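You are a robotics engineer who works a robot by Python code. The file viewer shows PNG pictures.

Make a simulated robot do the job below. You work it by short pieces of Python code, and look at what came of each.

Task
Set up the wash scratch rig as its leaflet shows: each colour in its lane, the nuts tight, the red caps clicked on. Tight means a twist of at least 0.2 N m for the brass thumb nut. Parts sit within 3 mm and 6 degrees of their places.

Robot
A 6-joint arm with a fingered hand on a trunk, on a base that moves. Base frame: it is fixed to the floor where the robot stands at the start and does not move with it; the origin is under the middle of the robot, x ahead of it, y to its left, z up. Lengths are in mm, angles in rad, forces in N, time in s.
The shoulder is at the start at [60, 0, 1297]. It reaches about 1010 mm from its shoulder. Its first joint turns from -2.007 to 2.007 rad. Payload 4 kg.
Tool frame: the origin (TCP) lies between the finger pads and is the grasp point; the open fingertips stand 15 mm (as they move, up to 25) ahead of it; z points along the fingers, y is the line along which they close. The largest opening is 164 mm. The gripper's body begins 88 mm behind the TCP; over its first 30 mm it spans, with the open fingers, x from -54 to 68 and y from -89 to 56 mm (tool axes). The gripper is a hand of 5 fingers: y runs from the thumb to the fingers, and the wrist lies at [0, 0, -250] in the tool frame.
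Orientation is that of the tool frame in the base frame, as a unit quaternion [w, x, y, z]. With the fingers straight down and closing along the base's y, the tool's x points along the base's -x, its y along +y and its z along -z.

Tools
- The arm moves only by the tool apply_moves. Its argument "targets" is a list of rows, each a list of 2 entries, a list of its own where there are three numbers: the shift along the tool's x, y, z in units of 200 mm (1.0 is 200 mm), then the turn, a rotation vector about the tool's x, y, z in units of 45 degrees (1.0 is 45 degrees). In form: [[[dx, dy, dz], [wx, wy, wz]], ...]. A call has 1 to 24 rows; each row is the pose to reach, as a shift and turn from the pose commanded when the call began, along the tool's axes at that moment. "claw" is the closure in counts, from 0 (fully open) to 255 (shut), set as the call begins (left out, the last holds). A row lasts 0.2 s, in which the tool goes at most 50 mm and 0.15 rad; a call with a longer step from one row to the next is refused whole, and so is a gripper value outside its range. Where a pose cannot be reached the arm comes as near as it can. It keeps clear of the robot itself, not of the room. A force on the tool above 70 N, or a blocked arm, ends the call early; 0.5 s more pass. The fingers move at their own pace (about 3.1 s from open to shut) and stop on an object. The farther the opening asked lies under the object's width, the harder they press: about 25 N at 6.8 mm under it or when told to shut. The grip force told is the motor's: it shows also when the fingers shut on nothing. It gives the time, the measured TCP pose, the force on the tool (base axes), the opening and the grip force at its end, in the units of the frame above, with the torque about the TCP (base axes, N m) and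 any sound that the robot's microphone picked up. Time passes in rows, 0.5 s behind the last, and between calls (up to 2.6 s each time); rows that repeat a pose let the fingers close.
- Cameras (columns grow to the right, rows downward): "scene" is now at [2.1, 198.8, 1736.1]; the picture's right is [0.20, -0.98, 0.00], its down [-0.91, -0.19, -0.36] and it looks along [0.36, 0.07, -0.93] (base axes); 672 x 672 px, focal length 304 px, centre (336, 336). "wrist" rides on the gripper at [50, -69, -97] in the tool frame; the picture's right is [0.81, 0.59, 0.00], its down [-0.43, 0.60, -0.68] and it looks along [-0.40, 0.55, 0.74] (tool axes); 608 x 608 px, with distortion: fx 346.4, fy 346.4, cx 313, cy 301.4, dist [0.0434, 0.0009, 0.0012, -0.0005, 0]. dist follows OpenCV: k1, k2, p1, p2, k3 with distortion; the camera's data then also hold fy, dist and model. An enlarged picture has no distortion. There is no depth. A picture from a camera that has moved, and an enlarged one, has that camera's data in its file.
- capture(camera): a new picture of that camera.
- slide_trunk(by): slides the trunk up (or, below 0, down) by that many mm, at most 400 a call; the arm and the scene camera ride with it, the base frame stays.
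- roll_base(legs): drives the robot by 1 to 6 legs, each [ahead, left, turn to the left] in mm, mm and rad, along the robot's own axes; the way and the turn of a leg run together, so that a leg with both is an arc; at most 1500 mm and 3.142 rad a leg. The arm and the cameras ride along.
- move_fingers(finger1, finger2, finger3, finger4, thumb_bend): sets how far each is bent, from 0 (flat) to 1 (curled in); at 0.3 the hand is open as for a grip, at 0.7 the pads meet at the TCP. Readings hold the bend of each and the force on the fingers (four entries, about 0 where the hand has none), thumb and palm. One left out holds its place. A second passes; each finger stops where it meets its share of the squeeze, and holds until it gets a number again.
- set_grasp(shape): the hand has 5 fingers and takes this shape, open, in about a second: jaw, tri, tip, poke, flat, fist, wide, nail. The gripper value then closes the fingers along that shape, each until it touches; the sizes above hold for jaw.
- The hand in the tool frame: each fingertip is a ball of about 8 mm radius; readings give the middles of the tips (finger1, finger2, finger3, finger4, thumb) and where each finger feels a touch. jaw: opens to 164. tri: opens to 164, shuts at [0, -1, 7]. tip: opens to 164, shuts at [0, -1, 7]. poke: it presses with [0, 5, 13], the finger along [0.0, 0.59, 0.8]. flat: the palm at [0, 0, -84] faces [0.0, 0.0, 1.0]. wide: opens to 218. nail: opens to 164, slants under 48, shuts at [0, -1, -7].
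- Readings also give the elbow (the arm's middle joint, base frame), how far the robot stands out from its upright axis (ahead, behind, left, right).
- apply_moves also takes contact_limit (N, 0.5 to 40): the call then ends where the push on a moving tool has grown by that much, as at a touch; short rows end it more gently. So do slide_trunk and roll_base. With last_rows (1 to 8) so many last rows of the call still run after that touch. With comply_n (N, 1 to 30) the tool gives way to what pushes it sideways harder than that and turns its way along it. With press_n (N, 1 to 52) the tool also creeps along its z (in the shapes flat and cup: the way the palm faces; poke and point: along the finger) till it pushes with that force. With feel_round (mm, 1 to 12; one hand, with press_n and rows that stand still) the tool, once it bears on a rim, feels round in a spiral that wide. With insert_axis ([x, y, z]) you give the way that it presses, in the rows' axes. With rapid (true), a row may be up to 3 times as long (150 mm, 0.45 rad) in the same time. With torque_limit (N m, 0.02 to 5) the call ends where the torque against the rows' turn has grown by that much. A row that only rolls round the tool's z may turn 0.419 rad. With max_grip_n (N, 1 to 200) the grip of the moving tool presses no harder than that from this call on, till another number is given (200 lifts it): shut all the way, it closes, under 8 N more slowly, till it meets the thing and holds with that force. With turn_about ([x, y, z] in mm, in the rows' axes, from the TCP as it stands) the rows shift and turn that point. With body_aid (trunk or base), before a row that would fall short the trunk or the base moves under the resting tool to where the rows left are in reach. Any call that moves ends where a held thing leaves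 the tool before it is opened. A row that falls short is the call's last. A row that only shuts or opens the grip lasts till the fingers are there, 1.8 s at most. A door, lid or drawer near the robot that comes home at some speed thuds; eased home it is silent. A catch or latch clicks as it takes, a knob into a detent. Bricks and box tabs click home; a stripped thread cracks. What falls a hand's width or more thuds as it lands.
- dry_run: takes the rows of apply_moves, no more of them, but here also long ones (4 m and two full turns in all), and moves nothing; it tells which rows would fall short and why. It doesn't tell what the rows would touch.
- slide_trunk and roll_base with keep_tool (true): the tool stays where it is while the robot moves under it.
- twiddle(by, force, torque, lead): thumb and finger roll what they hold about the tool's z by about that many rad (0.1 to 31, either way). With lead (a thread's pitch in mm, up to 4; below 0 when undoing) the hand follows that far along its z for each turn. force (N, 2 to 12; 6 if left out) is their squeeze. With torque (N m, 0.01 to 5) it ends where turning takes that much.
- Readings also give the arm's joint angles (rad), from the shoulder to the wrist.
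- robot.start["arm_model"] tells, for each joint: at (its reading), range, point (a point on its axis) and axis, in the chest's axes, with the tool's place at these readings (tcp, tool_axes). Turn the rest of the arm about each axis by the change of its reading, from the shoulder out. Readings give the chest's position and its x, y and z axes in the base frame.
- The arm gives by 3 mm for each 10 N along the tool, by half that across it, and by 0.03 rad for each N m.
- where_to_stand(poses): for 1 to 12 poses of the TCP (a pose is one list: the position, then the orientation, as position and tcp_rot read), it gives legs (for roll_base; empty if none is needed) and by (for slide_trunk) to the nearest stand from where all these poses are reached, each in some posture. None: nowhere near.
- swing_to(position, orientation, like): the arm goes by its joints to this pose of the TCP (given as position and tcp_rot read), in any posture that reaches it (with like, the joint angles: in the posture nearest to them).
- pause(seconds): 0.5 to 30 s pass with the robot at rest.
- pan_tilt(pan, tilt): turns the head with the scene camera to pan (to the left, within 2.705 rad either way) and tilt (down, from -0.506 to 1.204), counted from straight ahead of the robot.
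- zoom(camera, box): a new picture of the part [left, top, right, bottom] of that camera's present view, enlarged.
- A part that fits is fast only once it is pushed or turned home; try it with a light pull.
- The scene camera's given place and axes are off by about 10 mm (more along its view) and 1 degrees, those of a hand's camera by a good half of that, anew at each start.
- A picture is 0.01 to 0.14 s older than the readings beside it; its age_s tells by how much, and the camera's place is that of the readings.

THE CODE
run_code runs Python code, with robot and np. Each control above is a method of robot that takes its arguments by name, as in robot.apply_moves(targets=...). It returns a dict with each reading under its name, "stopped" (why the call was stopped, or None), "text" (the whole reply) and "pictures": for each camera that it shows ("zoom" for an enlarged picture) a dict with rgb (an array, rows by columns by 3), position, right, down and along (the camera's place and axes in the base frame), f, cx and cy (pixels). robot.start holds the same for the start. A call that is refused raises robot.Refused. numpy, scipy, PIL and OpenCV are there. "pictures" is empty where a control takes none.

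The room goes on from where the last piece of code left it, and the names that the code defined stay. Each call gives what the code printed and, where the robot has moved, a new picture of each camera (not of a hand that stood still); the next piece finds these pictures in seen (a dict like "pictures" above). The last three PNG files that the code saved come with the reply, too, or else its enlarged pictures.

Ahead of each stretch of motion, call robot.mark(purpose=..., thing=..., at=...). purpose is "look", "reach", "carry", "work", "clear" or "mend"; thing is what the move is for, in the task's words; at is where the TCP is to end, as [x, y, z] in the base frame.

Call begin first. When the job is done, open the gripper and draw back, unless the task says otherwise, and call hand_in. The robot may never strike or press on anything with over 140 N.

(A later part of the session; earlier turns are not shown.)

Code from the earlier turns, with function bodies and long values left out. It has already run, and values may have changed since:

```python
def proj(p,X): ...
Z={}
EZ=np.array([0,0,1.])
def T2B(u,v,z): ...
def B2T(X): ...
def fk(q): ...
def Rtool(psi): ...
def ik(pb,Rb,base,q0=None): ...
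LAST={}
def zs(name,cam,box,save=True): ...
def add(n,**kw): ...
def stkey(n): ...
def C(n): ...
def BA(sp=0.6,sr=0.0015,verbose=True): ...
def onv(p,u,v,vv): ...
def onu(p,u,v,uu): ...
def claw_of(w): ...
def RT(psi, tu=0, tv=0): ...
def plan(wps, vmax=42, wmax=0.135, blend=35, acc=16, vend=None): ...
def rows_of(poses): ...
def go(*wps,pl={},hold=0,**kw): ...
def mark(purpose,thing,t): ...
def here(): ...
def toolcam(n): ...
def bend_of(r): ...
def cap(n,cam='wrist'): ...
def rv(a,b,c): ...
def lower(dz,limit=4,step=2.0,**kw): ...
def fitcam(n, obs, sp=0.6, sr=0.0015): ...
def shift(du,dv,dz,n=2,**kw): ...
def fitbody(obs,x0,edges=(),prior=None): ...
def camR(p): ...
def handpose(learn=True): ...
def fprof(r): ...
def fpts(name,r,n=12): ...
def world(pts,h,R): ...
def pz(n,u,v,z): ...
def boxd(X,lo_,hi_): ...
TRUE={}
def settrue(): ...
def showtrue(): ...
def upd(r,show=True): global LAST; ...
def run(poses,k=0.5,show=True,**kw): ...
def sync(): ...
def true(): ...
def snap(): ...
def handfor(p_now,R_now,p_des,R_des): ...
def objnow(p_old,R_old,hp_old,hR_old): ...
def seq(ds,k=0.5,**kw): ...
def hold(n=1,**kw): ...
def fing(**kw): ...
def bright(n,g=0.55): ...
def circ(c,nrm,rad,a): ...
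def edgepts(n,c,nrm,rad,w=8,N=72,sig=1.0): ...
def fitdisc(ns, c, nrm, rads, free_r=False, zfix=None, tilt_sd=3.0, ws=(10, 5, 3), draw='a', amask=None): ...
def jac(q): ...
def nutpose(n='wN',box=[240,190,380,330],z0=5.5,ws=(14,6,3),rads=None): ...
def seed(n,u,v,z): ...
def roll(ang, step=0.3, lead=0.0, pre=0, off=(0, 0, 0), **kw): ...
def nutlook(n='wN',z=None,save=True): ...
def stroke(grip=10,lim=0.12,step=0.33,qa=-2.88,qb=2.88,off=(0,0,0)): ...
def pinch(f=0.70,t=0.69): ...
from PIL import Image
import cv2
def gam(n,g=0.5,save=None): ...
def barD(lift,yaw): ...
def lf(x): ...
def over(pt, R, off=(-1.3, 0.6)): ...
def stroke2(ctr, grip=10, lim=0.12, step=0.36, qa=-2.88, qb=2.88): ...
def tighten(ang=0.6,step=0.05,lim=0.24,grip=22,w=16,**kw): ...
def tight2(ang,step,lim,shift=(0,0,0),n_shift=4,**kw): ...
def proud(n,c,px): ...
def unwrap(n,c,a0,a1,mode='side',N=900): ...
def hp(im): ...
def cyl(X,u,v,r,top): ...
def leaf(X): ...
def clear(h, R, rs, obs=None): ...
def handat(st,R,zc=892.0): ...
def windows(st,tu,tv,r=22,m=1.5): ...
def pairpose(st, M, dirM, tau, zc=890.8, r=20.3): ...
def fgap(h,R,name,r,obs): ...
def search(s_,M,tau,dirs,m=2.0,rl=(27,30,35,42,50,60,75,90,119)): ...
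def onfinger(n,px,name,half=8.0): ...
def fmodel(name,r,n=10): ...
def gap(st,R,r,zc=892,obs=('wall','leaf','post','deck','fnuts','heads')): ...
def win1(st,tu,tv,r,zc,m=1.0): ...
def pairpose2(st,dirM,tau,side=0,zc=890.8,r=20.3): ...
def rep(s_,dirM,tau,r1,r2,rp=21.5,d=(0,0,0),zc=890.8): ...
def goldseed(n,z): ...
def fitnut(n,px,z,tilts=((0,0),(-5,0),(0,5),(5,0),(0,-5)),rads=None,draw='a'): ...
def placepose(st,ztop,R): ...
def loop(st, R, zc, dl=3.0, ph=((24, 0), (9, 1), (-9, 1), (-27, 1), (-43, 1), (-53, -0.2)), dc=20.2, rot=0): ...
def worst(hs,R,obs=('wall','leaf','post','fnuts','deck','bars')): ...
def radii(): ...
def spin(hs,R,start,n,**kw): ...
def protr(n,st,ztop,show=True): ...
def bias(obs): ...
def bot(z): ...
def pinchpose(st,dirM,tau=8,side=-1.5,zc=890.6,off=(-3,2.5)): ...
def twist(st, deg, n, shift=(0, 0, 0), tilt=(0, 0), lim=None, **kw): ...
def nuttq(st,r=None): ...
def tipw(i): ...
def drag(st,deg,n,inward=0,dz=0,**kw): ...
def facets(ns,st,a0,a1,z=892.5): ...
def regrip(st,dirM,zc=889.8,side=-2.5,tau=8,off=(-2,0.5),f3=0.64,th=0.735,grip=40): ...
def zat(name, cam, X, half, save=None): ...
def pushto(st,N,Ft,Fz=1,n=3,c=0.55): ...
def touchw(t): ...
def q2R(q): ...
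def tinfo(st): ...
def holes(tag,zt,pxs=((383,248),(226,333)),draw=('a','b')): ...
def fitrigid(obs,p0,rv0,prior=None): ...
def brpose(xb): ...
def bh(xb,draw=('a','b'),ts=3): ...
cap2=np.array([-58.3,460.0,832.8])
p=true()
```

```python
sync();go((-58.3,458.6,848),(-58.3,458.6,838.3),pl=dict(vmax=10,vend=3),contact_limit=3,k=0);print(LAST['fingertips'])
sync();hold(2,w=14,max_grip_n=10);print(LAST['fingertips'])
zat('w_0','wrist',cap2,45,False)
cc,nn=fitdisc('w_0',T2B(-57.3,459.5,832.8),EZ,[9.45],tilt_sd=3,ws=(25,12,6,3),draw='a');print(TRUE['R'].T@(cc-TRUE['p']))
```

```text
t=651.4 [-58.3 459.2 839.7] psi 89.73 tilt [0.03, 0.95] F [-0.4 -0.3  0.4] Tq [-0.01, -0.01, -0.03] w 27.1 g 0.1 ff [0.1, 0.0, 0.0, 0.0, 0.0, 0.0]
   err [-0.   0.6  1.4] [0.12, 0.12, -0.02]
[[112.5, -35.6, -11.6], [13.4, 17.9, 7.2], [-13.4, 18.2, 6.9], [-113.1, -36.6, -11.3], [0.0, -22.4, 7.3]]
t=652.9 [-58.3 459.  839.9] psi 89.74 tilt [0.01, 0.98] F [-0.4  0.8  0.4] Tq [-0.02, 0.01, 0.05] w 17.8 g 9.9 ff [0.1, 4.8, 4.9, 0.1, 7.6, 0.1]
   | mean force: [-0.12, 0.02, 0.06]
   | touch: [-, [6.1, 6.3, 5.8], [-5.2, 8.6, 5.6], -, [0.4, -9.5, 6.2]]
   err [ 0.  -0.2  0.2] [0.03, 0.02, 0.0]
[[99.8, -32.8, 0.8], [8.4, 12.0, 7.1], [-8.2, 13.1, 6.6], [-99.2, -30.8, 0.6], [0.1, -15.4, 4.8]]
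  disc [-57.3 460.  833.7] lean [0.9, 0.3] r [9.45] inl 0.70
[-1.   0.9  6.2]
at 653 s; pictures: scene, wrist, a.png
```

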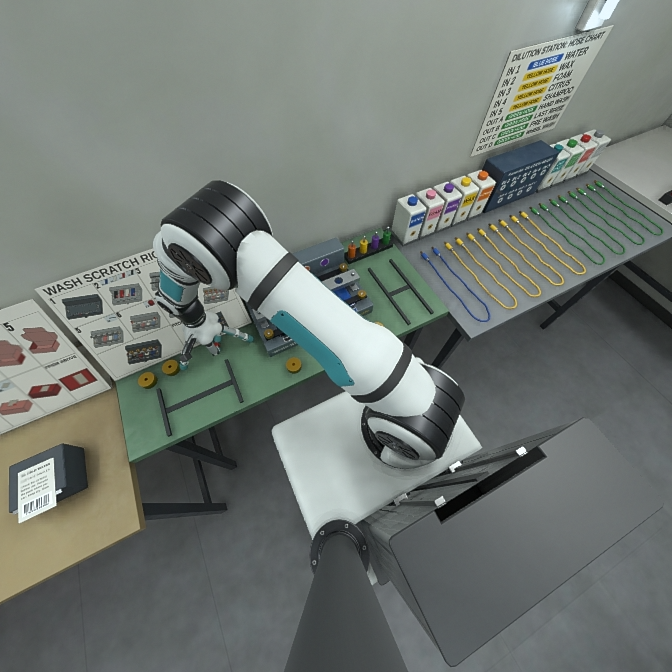

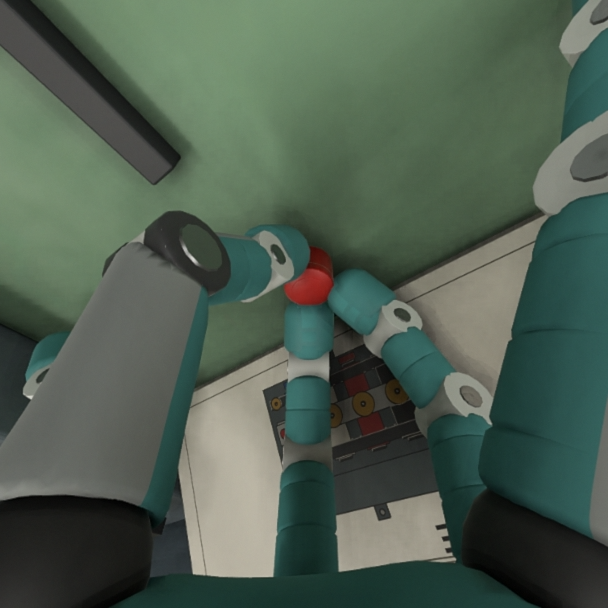

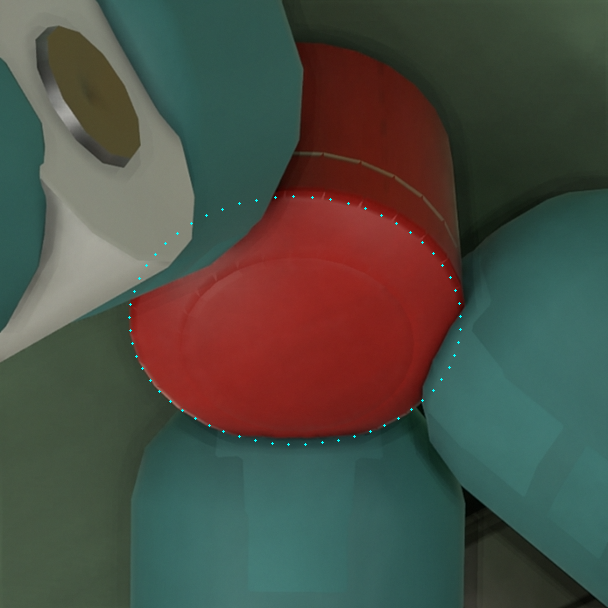

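```python
def capfit(z=None,draw='a',ts=6):
    X=true()+B2T(TRUE['R']@np.array([-1,0.9,z if z is not None else 6]));zat('w_0','wrist',X,45,False)
    cc,nn=fitdisc('w_0',T2B(*X),-TRUE['R'][:,2],[9.45],tilt_sd=ts,ws=(25,12,6,3),draw=draw);t=TRUE['R'].T@(cc-TRUE['p']);print('   in tool',t);return B2T(cc),B2T(nn),t
mark('carry','red cap (left)',(98,450,932))
sync();seq([(0,-0.5,4),(0,-2,12),(0,-4,22)],k=0);print(LAST['fingertips']);capfit()
```

```text
t=654.0 [-59.4 454.4 862.1] psi 89.80 tilt [0.08, 0.92] F [-0.6  0.2 -0.1] Tq [-0.01, 0.01, -0.03] w 18.2 g 7.0 ff [0.1, 4.6, 5.6, 0.0, 7.8, 0.1]
   | touch: [-, [6.7, 6.7, 5.7], [-5.0, 8.5, 6.5], -, [0.4, -9.8, 6.4]]
   err [-1.  -0.6  0.2] [-0.07, -0.07, 0.06]
[[90.7, -29.1, 4.9], [8.4, 12.0, 7.1], [-9.5, 12.3, 5.5], [-89.8, -29.0, 5.3], [0.1, -15.4, 4.8]]
  disc [-58.3 455.9 855.3] lean [-3.7, 6.8] r [9.45] inl 0.54
   in tool [-1.1  1.4  6.8]
at 654 s; pictures: scene, wrist, a.png
```

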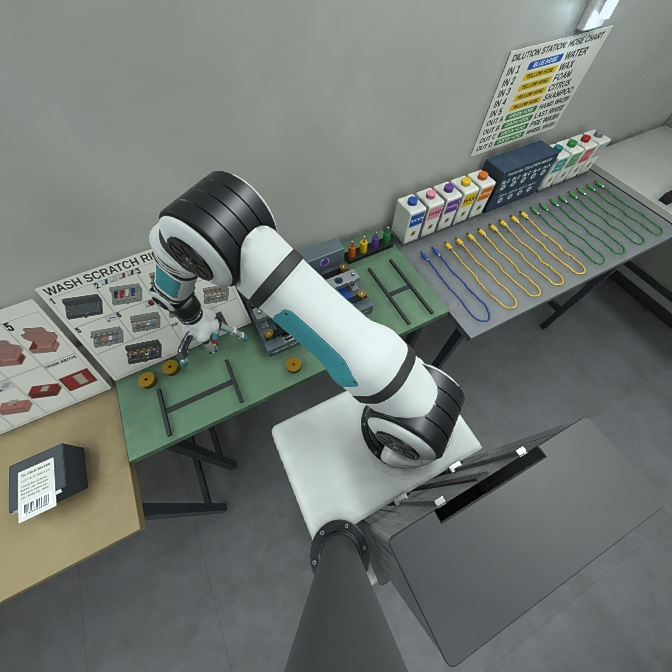

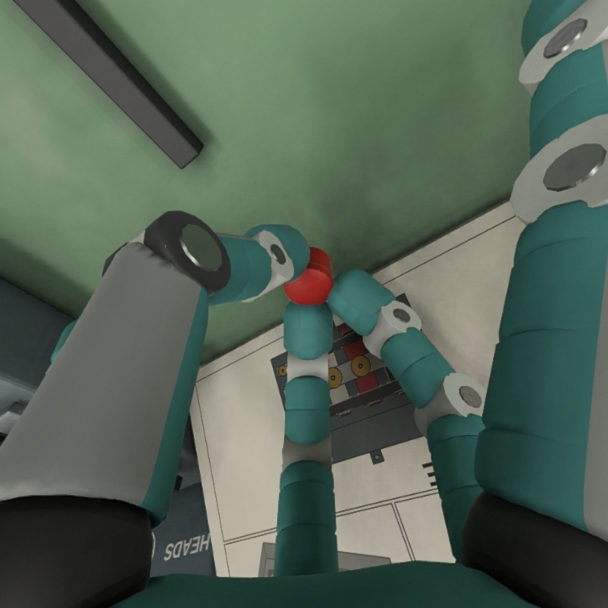

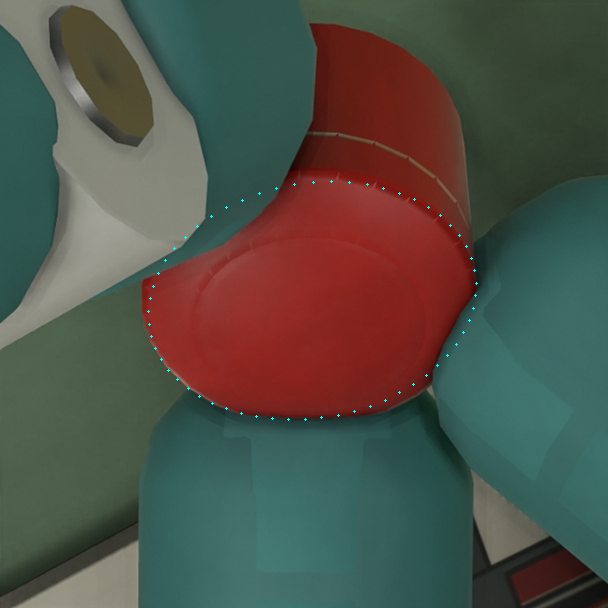

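```python
go((-52,450,950),(60,449,962),(98.2,449.9,958),(98.2,449.9,950,90,0,0.5),pl=dict(vend=6,blend=40));print(LAST['fingertips'])
zat('w_1','wrist',(99.3,450.8,926),50)
zs('sA','scene',[236,285,292,341])
```

```text
t=656.4 [ 96.6 449.5 949.9] psi 89.88 tilt [0.09, 0.39] F [ 0.4 -0.4 -0.1] Tq [-0.01, -0.01, -0.01] w 16.6 g 6.9 ff [0.0, 3.3, 3.6, 0.1, 5.3, 0.0]
   | touch: [-, [6.4, 6.3, 6.2], [-5.7, 7.7, 6.2], -, [0.5, -9.3, 5.9]]
   err [-1.6 -0.4 -0.1] [-0.11, -0.09, -0.12]
[[89.6, -28.9, 5.1], [8.4, 12.0, 7.1], [-8.9, 12.8, 6.4], [-88.5, -29.0, 5.9], [0.2, -14.9, 5.7]]
at 656 s; pictures: scene, wrist, sA.png
```

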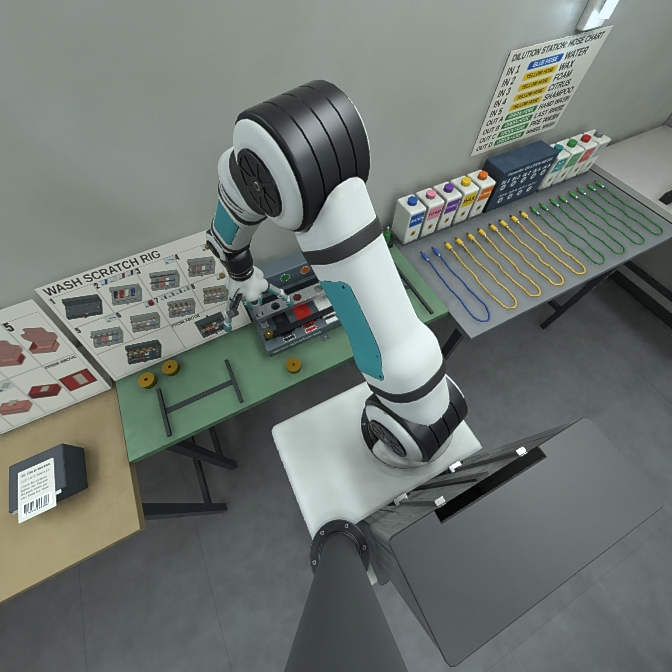

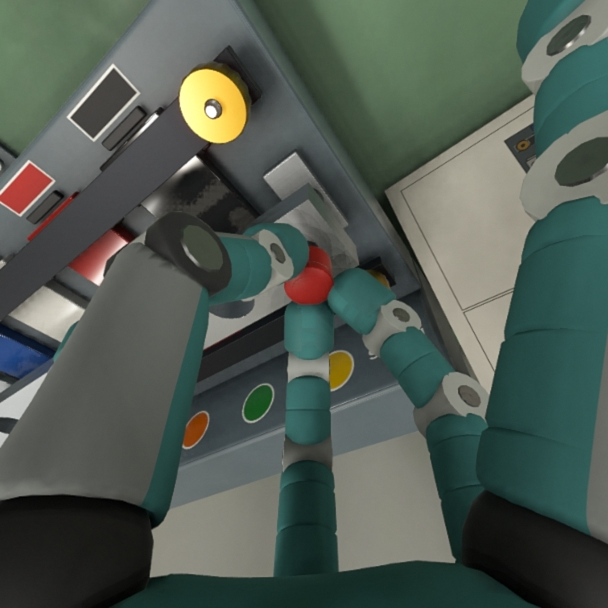

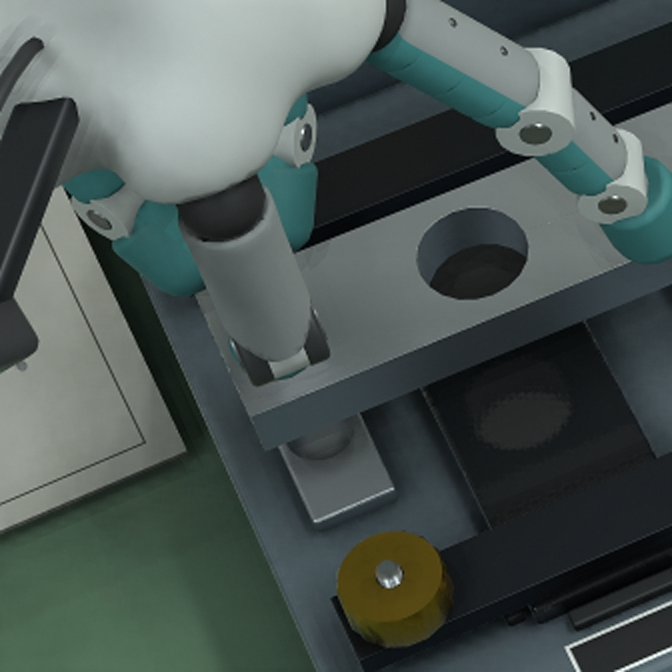

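```python
zat('w_2','wrist',(100,388.4,892.3),55,False)
cn,_=fitdisc('w_2',T2B(100,388.4,892.3),EZ,[12.58],zfix=(892.3,0.7),tilt_sd=0.3,ws=(15,8,4,2),draw='b')
c,n_,t=capfit(6.2,ts=2)
im=Z['w_1']['rgb'].copy()
for X,r_ in (((99.3,450.8,914.3),4.85),((99.3,450.8,923),4.85),((*c[:2],c[2]-12.2),9.45)):
    for q in proj(C('w_1'),circ(T2B(*X),EZ,r_,np.linspace(0,6.283,30))): cv2.circle(im,(int(round(q[0])),int(round(q[1]))),1,(0,255,255),-1)
Image.fromarray(im).save('c.png')
```

```text
disc [ 99.8 389.1 892.9] lean [-0.1, -0.0] r [12.58] inl 0.99
  disc [ 97.2 449.8 943.9] lean [-0.3, 0.4] r [9.45] inl 0.68
   in tool [-0.5  0.3  6. ]
at 656 s; pictures: b.png, a.png, c.png
```

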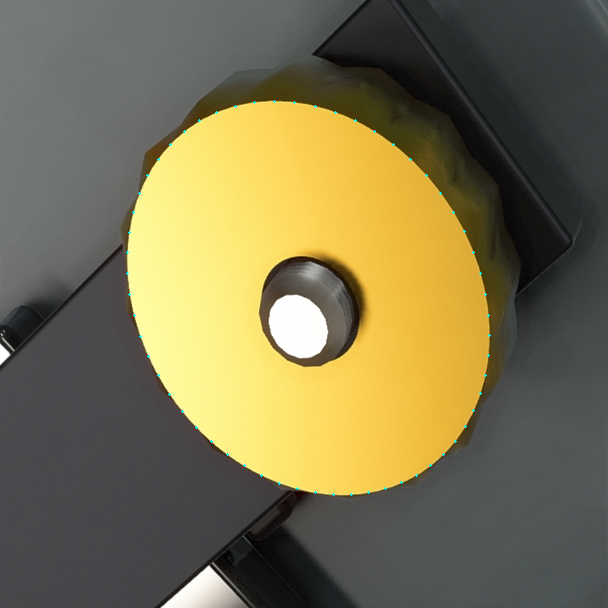

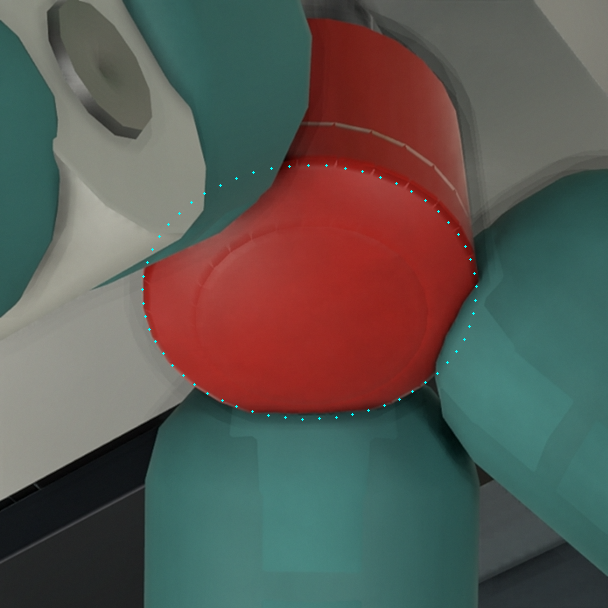

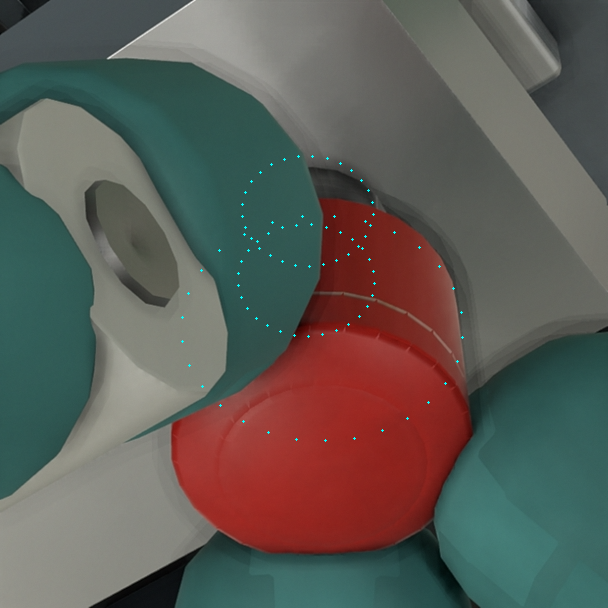

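```python
sync();seq([(1.6,1.2,-2),(2.2,1.6,-5),(2.2,1.6,-8),(2.2,1.6,-11),(2.2,1.6,-14),(2.2,1.6,-17)],k=0,contact_limit=3);print(LAST['fingertips'],LAST.get('sound'))
c,n_,t=capfit(6.2,ts=4)
```

```text
t=658.0 [ 99.5 451.9 941. ] psi 89.86 tilt [0.11, 0.42] F [-0.2 -0.9  0.1] Tq [0.01, 0.01, 0.01] w 17.5 g 9.0 ff [0.0, 3.6, 4.5, 0.1, 7.3, 0.0]
   | touch: [-, [5.6, 7.0, 4.9], [-5.2, 7.4, 5.1], -, [0.4, -10.0, 5.8]]
   | stopped in row 5: the force on the tool changed by as much as was asked; the commanded pose now lies on the row's line, as far along as the tool got
[[89.6, -28.9, 5.1], [8.4, 12.0, 7.1], [-8.7, 12.7, 5.1], [-88.5, -29.0, 5.9], [0.2, -14.9, 5.7]] None
  disc [ 99.6 451.2 936. ] lean [0.7, 1.9] r [9.45] inl 0.58
   in tool [-0.1 -0.8  4.9]
at 658 s; pictures: scene, wrist, a.png
```

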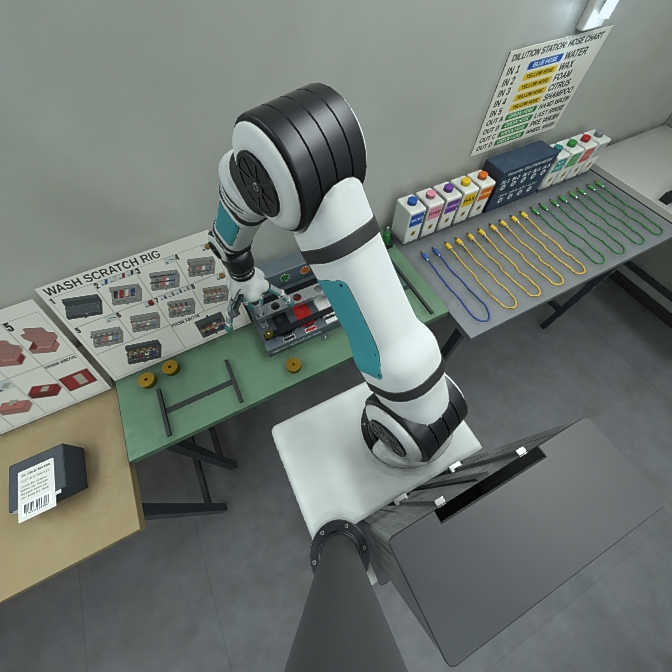

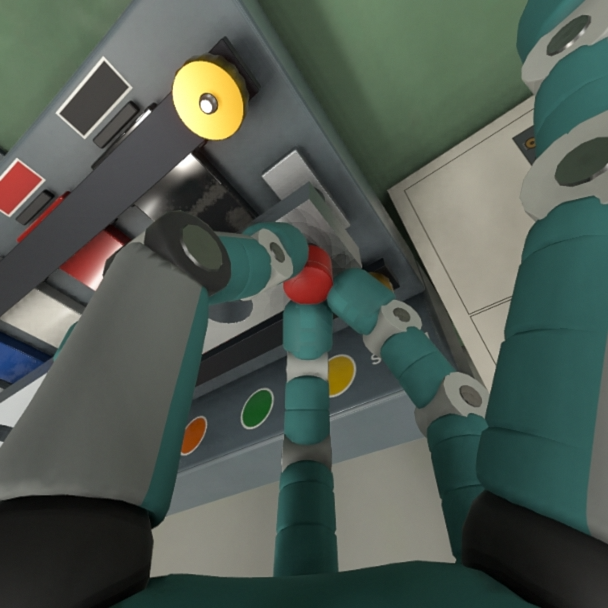

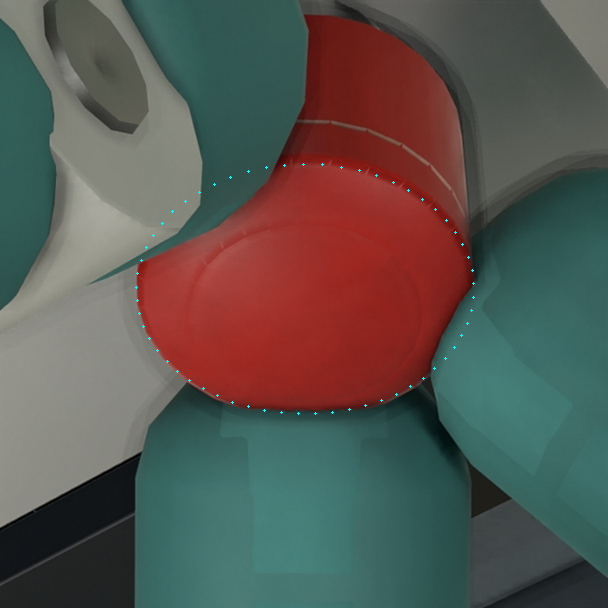

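```python
zat('w_2','wrist',(100,388.4,892.3),55,False)
cn,_=fitdisc('w_2',T2B(100,388.4,892.3),EZ,[12.58],zfix=(892.3,0.7),tilt_sd=0.3,ws=(15,8,4,2),draw='b')
zat('w_1','wrist',(99.3,450.8,926),50,False)
im=Z['w_1']['rgb'].copy();b=B2T(cn)-[100,388.4,892.3];print(b)
for X,r_,col in (((99.5,450.4,914.3),4.85,(0,255,255)),((99.5,450.4,923.5),9.6,(255,255,0)),((99.5,450.4,935.3),9.6,(0,255,0))):
    for q in proj(C('w_1'),circ(T2B(*(X+b)),EZ,r_,np.linspace(0,6.283,40))): cv2.circle(im,(int(round(q[0])),int(round(q[1]))),1,col,-1)
Image.fromarray(im).save('c.png');zs('sA','scene',[236,285,292,341])
```

```text
disc [100.4 388.9 890.8] lean [-0.0, -0.0] r [12.58] inl 0.99
[ 0.4  0.5 -1.5]
at 658 s; pictures: b.png, c.png, sA.png
```

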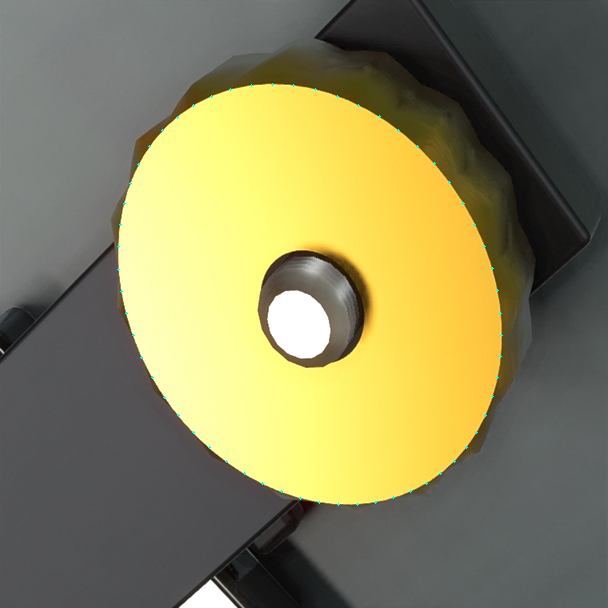

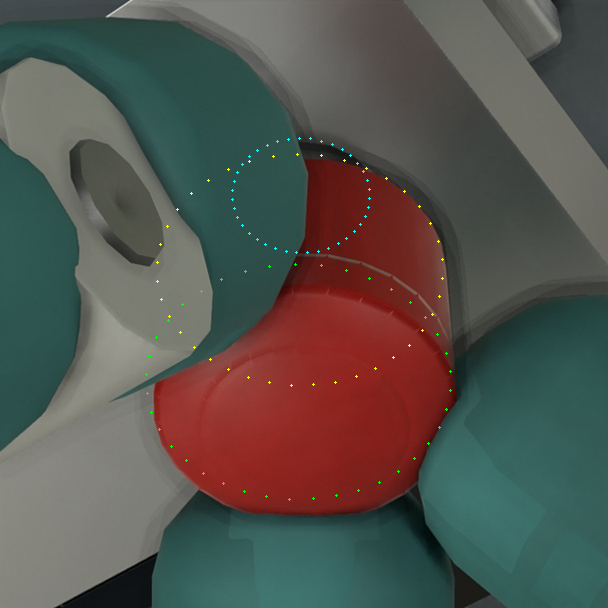

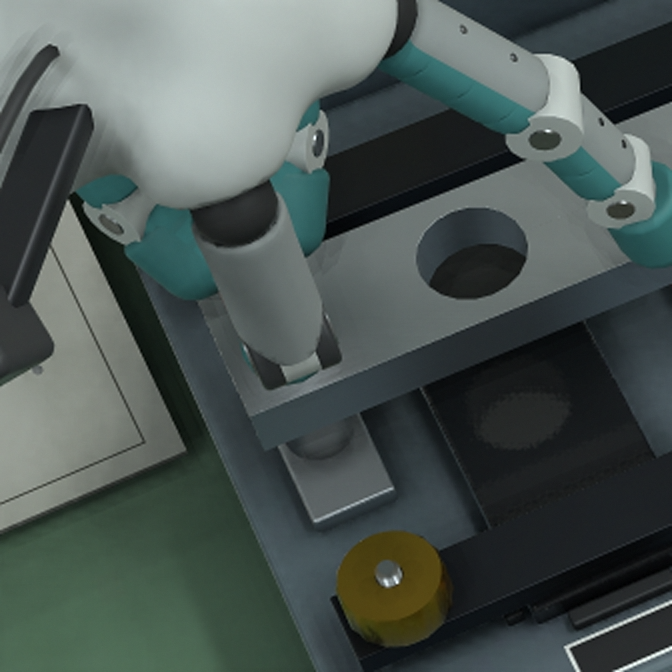

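```python
sync();r=seq([(0.1,-0.5,0)]*3,k=0,press_n=8,feel_round=2);print(r['text'][:300] if not r['stopped'] else '');print(LAST['fingertips'])
sync();c,n_,t=capfit(4.5,ts=4)
```

```text
t=675.5 [ 99.3 449.7 929.7] psi 89.87 tilt [-0.06, 0.66] F [-0.4  2.   7.1] Tq [0.04, 0.03, -0.01] w 17.8 g 10.0 ff [0.0, 10.6, 5.8, 0.0, 10.1, 0.0]
   | mean force: [-0.75, -0.35, 5.38]
   | touch: [-, [7.5, 8.4, 8.2], [-5.0, 8.0, 3.4], -, [-0.3, -10.0, 6.2]]
   | the tool went since the first touch: [-0.3, -1.1, -4.0]
time: 675.5
position: [349.9, 299.0, 930.2]
tcp_rot: [0.002, 0.319, 0.948, 0.006]
ft_force: [0.9, 1.8, 7.1]
mean force: [-0.75, -0.35, 5.38]
wrist_torque: [0.05, 0.0, -0.01]
gripper_width: 17.8
finger_force: 10.0
shape: tip
bend: [0.27, 0.67, 0.67, 0.27, 0.66]
finger forces: [0.0, 10.6, 5.8, 0.0, 10
[[89.3, -29.2, 5.7], [8.3, 11.6, 6.4], [-8.7, 12.7, 5.1], [-88.5, -29.0, 5.9], [-0.1, -14.1, 5.1]]
  disc [ 97.4 447.3 932. ] lean [-5.2, -6.4] r [9.45] inl 0.52
   in tool [ 1.9 -2.4 -2.3]
at 675 s; pictures: scene, wrist, a.png
```

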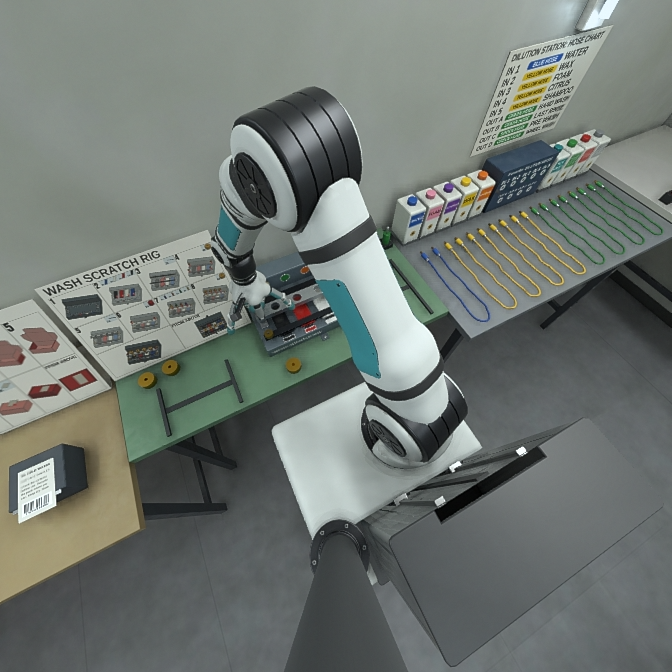

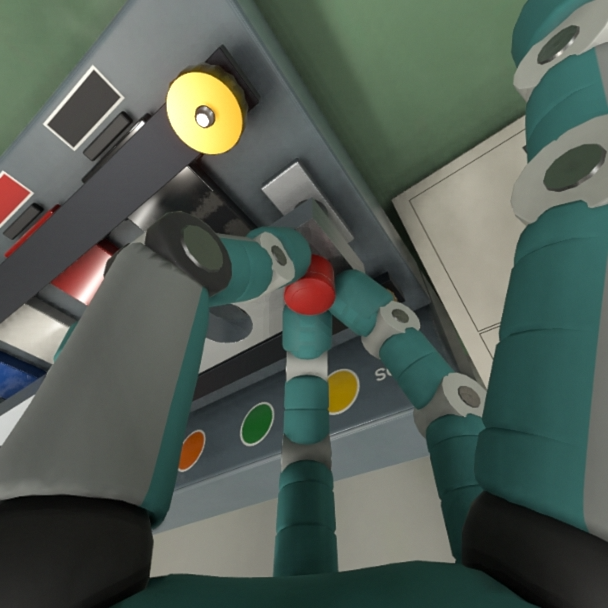

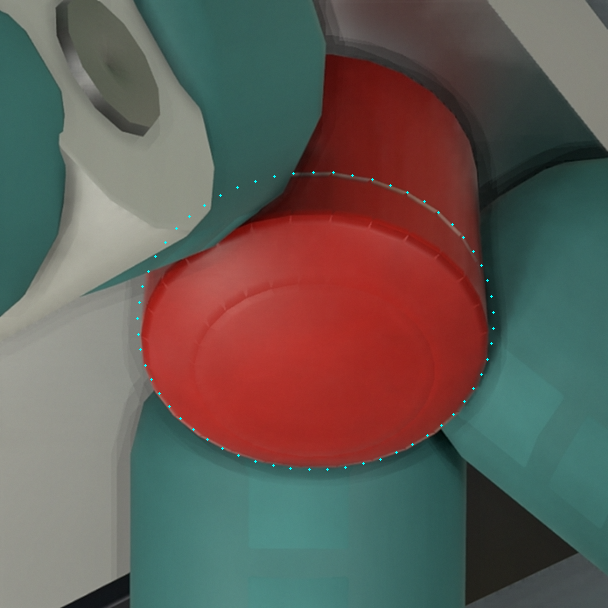

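```python
print(LAST['text'][-700:])
for z in (928,930):
    cc,nn=fitdisc('w_0',seed('w_0',315,340,z),EZ,[9.45,6.3],tilt_sd=3,ws=(6,4,2),draw='a')
zat('w_2','wrist',(100,388.4,892.3),55,False)
cn,_=fitdisc('w_2',T2B(100,388.4,892.3),EZ,[12.58],zfix=(892.3,0.7),tilt_sd=0.3,ws=(15,8,4,2),draw=None)
zat('w_1','wrist',(99.3,450.8,922),50,False)
im=Z['w_1']['rgb'].copy();b=B2T(cn)-[100,388.4,892.3];print(b)
for X,r_,col in (((99.5,450.4,914.3),9.6,(0,255,255)),((99.5,450.4,918),9.6,(255,255,0)),((99.5,450.4,926.5),9.45,(0,255,0))):
    for q in proj(C('w_1'),circ(T2B(*(X+b)),EZ,r_,np.linspace(0,6.283,40))): cv2.circle(im,(int(round(q[0])),int(round(q[1]))),1,col,-1)
Image.fromarray(im).save('c.png')
```

```text
, 0.0, 10.1, 0.0]
fingertips: [[89.3, -29.2, 5.7], [8.3, 11.6, 6.4], [-8.7, 12.7, 5.1], [-88.5, -29.0, 5.9], [-0.1, -14.1, 5.1]]
touch: [-, [7.5, 8.4, 8.2], [-5.0, 8.0, 3.4], -, [-0.3, -10.0, 6.2]]
joint angles: [-0.293, 0.571, 0.0, 1.934, -0.003, 0.625, 0.295]
elbow: [253.7, 37.5, 1484.5]
joints allow a turn about the tool's z of: [2.618, -3.316]
the tool went since the first touch: [-0.3, -1.1, -4.0]
trunk travel left (down, up): [-735.0, 255.0]
robot x, y, heading: [136.3, -218.6, 0.922]
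stands out: [594.0, 313.0, 308.0, 308.0]
chest position: [138.8, -216.3, 1206.3]
chest axes: [[0.6057, 0.7957, -0.0013], [-0.7957, 0.6057, -0.0013], [-0.0002, 0.0018, 1.0]]
head pan, tilt: [-0.449, 1.051]
  disc [ 99.1 449.7 930.3] lean [-0.1, 0.8] r [9.45, 6.3] inl 0.76
  disc [ 99.1 449.7 930.3] lean [-0.0, 0.6] r [9.45, 6.3] inl 0.81
  disc [ 99.8 388.4 891.5] lean [-0.0, 0.0] r [12.58] inl 0.99
[-0.2 -0.  -0.8]
at 675 s; pictures: a.png, c.png
```

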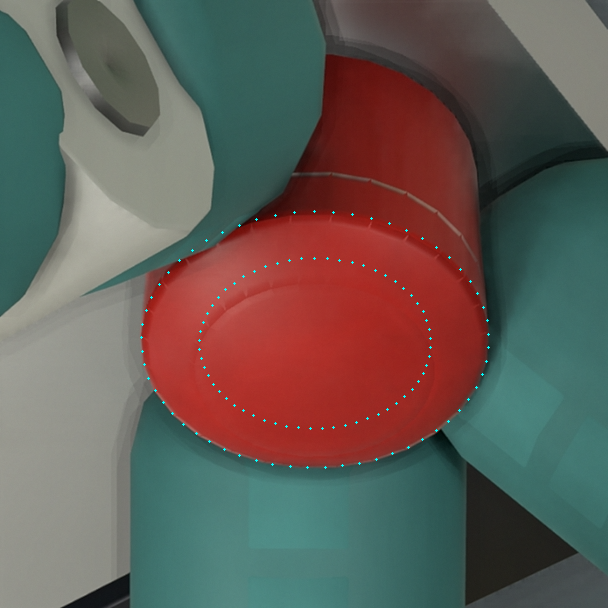

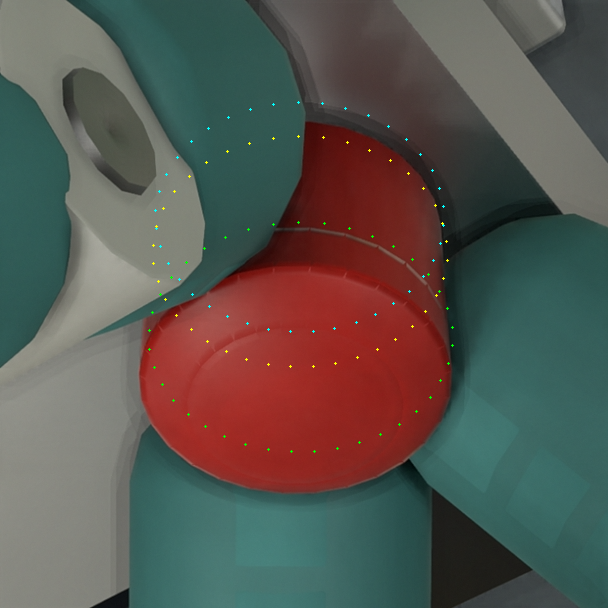

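```python
mark('work','red cap (left)',(98.3,449.6,944))
sync();hold(1,w=26);sync();p=true();print(p)
go((98.3,449.6,953.5,90,0,0),pl=dict(vmax=15,vend=8))
hold(1,claw=255,max_grip_n=10);print(LAST['fingertips'])
zat('w_1','wrist',(99.3,450.8,928),50)
```

```text
t=677.4 [ 99.2 450.  929.9] psi 89.88 tilt [-0.01, 0.6] F [0.9 0.1 0.4] Tq [-0.01, 0.01, 0.02] w 25.8 g 0.1 ff [0.0, 0.5, 0.0, 0.0, 0.0, 0.1]
   | mean force: [-0.04, 0.11, 1.25]
   | touch: [-, [13.2, 12.0, 14.9], -, -, -]
   err [-0.1  0.3  0.2] [-0.06, -0.05, 0.01]
[ 99.2 450.  929.9]
t=678.4 [ 99.5 447.1 950.8] psi 89.86 tilt [-0.11, 0.09] F [ 0.5 -0.2  0.5] Tq [0.01, -0.01, 0.03] w 26.4 g 0.1 ff [0.0, 0.1, 0.0, 0.0, 0.0, 0.1]
   err [ 1.2 -2.5 -2.7] [0.09, 0.11, -0.14]
t=680.1 [ 99.2 447.8 951.6] psi 89.84 tilt [-0.05, 0.12] F [0.6 0.4 2.3] Tq [0.04, 0.02, 0.03] w 0.0 g 4.6 ff [0.1, 0.0, 0.0, 0.0, 0.1, 0.0]
   | mean force: [0.31, 0.21, 0.74]
   err [ 0.3 -0.5 -0.6] [0.08, -0.0, -0.09]
[[105.7, -34.5, -4.9], [5.6, 5.0, 10.2], [-5.6, 5.5, 11.1], [-108.5, -35.5, -6.9], [0.2, -5.4, 6.3]]
at 680 s; pictures: scene, wrist, 1388_zoom.png
```

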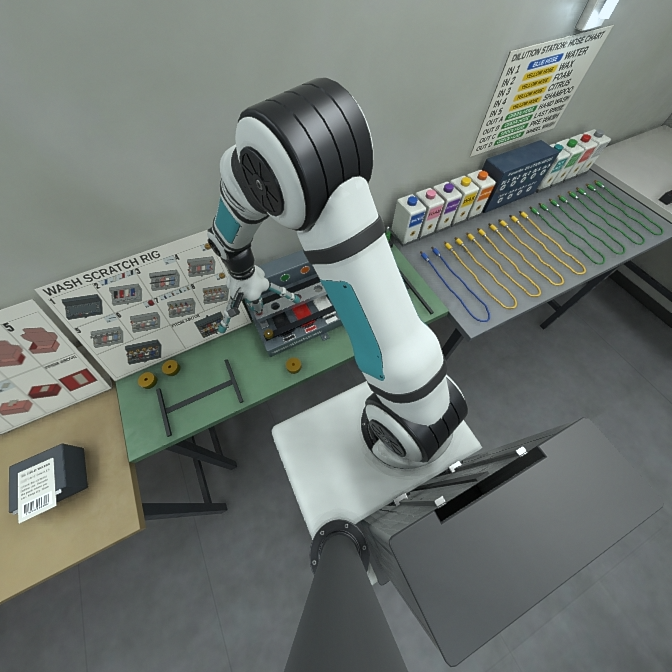

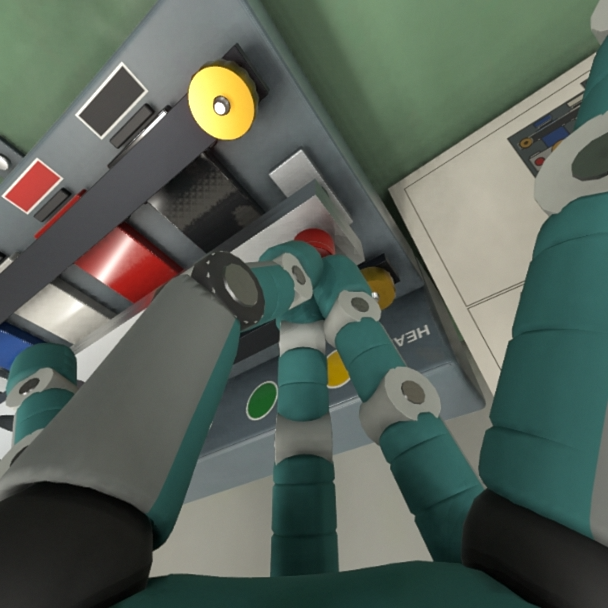

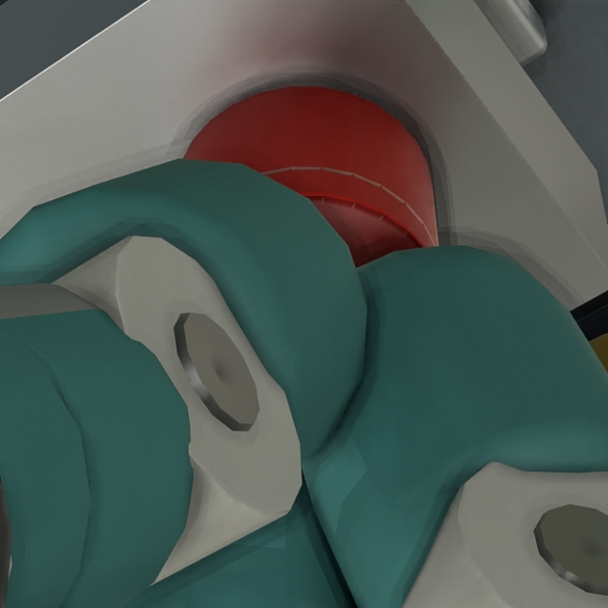

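```python
sync();r=seq([(-0.6,-1,-1.5),(-0.7,-1.2,-4),(-0.7,-1.2,-6.5),(-0.7,-1.2,-9),(-0.7,-1.2,-11.5),(-0.7,-1.2,-14)],k=0,contact_limit=22);print(LAST['fingertips']);print([l for l in r['text'].split('\n') if 'ound' in l or 'click' in l or 'heard' in l])
zat('w_1','wrist',(99.3,450.8,924),50)
```

```text
t=684.4 [ 98.5 449.4 949.3] psi 89.85 tilt [-0.04, 1.0] F [-1.   1.   1.7] Tq [0.01, -0.0, 0.03] w 0.0 g 5.8 ff [0.1, 0.0, 0.0, 0.1, 0.0, 0.0]
   | heard: snap
   | stopped in row 6: the force on the tool changed by as much as was asked; the commanded pose now lies on the row's line, as far along as the tool got
[[101.2, -32.8, -2.0], [6.0, 3.8, 9.3], [-6.1, 3.4, 9.8], [-101.8, -33.1, -2.2], [-0.3, -6.7, 7.6]]
['heard: snap']
at 685 s; pictures: scene, wrist, 1394_zoom.png
```

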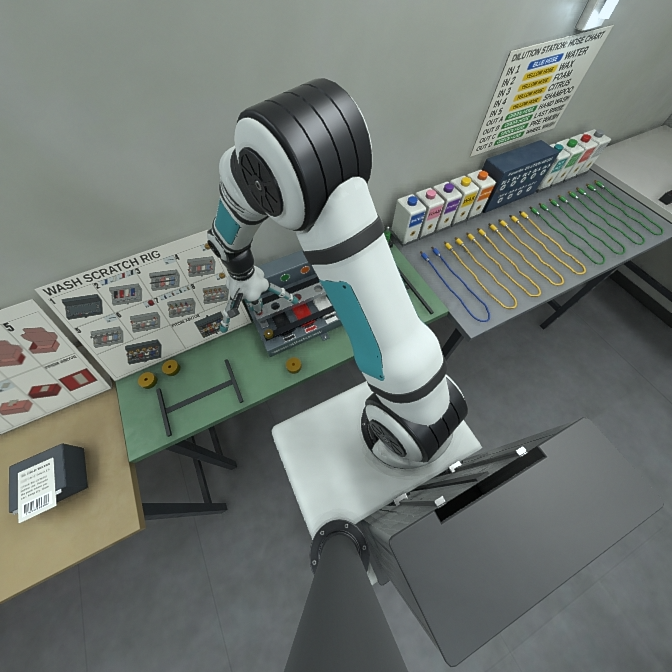

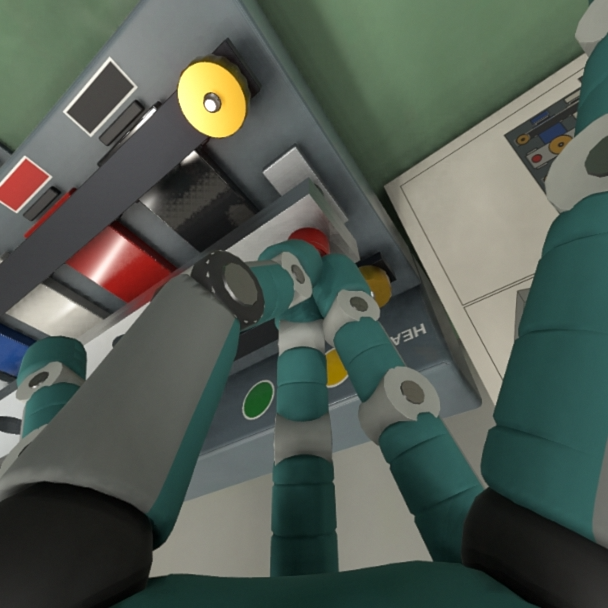

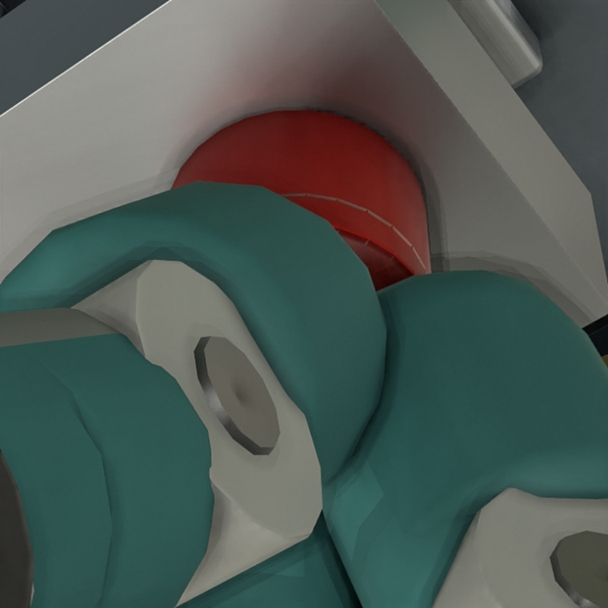

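```python
sync();hold(1,w=27);sync()
go((98.6,449.8,932.5,90,0,0),pl=dict(vmax=10,vend=4),contact_limit=3,k=0)
sync();hold(1,w=14,max_grip_n=9);sync();z0=true()[2];zat('w_0','wrist',(99.3,450.4,927),45,False)
cc,nn=fitdisc('w_0',T2B(99.3,450.2,928.3),EZ,[9.45],tilt_sd=1,ws=(12,6,3,2),draw='a')
seq([(0,0,1.5),(0,0,3),(0,0,3),(0,0,3)],k=0);zat('w_1','wrist',(99.3,450.4,927),45,False)
cc,nn=fitdisc('w_1',cc,EZ,[9.45],tilt_sd=1,ws=(12,6,3,2),draw='b')
```

```text
t=686.5 [ 98.8 449.3 949. ] psi 89.82 tilt [-0.07, 0.94] F [-0.6  0.3  0.1] Tq [0.01, 0.02, 0.02] w 26.3 g 0.0 ff [0.0, 0.0, 0.1, 0.0, 0.0, 0.0]
   | mean force: [0.04, 0.32, 0.32]
   err [ 0.1  0.1 -0.4] [-0.0, -0.0, 0.0]
t=687.7 [ 98.7 450.2 932.1] psi 89.86 tilt [-0.01, -0.13] F [-1.2 -0.1  0.5] Tq [0.01, 0.01, 0.02] w 26.8 g 0.0 ff [0.0, 0.0, 0.1, 0.1, 0.0, 0.1]
   err [ 0.1  0.4 -0.4] [-0.13, 0.01, -0.14]
t=689.0 [ 98.  448.8 932.2] psi 89.85 tilt [0.08, -0.12] F [-0.1 -0.2 -0.7] Tq [0.0, -0.04, 0.0] w 16.6 g 8.9 ff [0.1, 4.4, 3.7, 0.1, 7.5, 0.0]
   | mean force: [-0.12, -0.01, -0.18]
   | touch: [-, [5.9, 8.3, 4.8], [-5.6, 7.7, 4.1], -, [0.1, -8.6, 5.4]]
   err [-0.8 -1.4  0.1] [0.02, -0.09, -0.01]
  disc [ 99.3 450.  929. ] lean [0.9, 0.7] r [9.45] inl 0.70
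t=689.9 [ 97.9 448.5 934. ] psi 89.91 tilt [-0.0, -0.18] F [-0.4 -2.  -3.5] Tq [-0.04, 0.01, -0.01] w 16.7 g 9.0 ff [0.0, 4.3, 3.2, 0.1, 7.2, 0.0]
   | mean force: [-1.18, -1.56, -3.62]
   | touch: [-, [4.7, 6.6, 6.2], [-6.0, 8.9, 5.2], -, [-0.1, -8.7, 6.2]]
   err [-0.  -0.3 -1.2] [-0.06, 0.08, 0.05]
  disc [ 99.2 449.2 930. ] lean [1.5, 0.8] r [9.45] inl 0.73
at 690 s; pictures: scene, wrist, a.png, b.png
```

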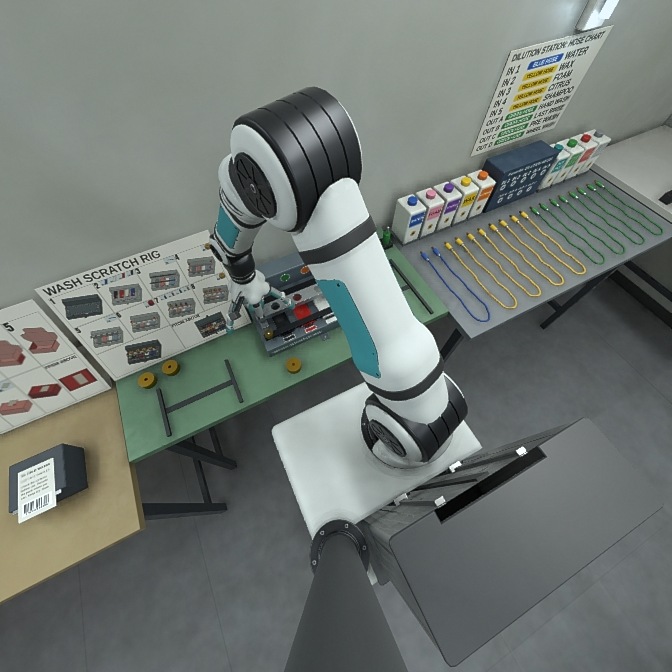

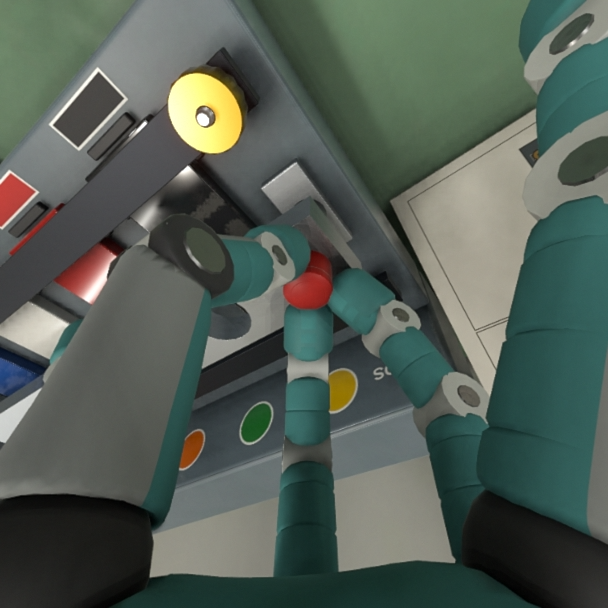

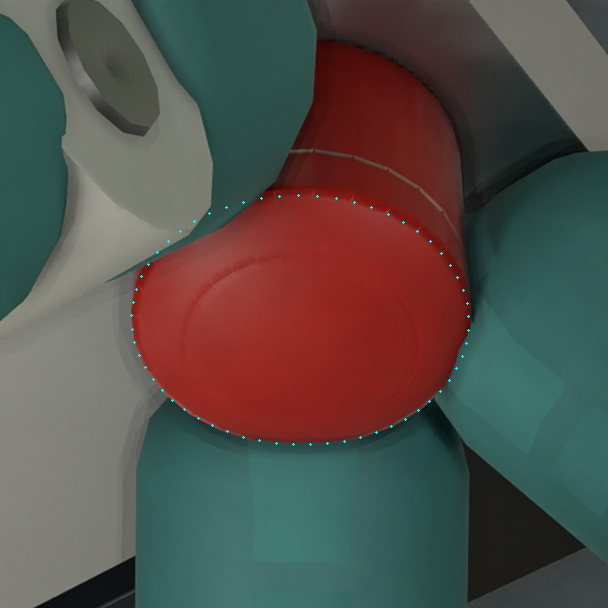

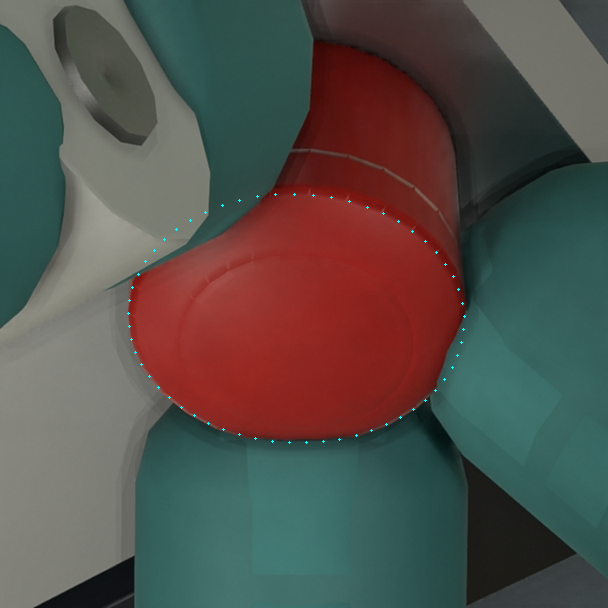

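```python
mark('clear','red cap (left)',(98,449,960))
sync();hold(1,w=30);sync();p=true()
mark('reach','red cap (right)',(346.6,276.3,838))
go((p[0],p[1],962),(300,300,950),(346.6,276.3,900),(346.6,276.3,861,90,0,0),pl=dict(vend=10,blend=45))
cap1=np.array([347.9,276.9,832.8]);zat('w_0','wrist',cap1,45,False)
cc,nn=fitdisc('w_0',T2B(*cap1),EZ,[9.45],zfix=(833.3,1),tilt_sd=0.3,ws=(20,10,6,3),draw='a')
zs('sA','scene',[236,280,316,360])
```

```text
t=692.3 [ 98.5 451.2 933.1] psi 89.85 tilt [-0.03, -0.06] F [ 0.   0.  -0.6] Tq [0.02, 0.02, -0.01] w 30.1 g 0.1 ff [0.0, 0.0, 0.1, 0.0, 0.0, 0.0]
   | mean force: [-0.5, -0.84, -0.41]
   err [ 0.6  2.7 -0.9] [0.11, 0.03, -0.05]
t=695.4 [347.4 276.8 863.5] psi 90.32 tilt [-0.08, -0.19] F [ 0.2 -0.6  0.2] Tq [0.02, 0.0, -0.03] w 30.1 g 0.0 ff [0.0, 0.0, 0.1, 0.0, 0.1, 0.0]
   err [0.8 0.5 2.5] [-0.19, 0.08, 0.32]
  disc [347.2 276.8 832.9] lean [-0.0, 2.6] r [9.45] inl 0.72
at 695 s; pictures: scene, wrist, a.png, sA.png
```

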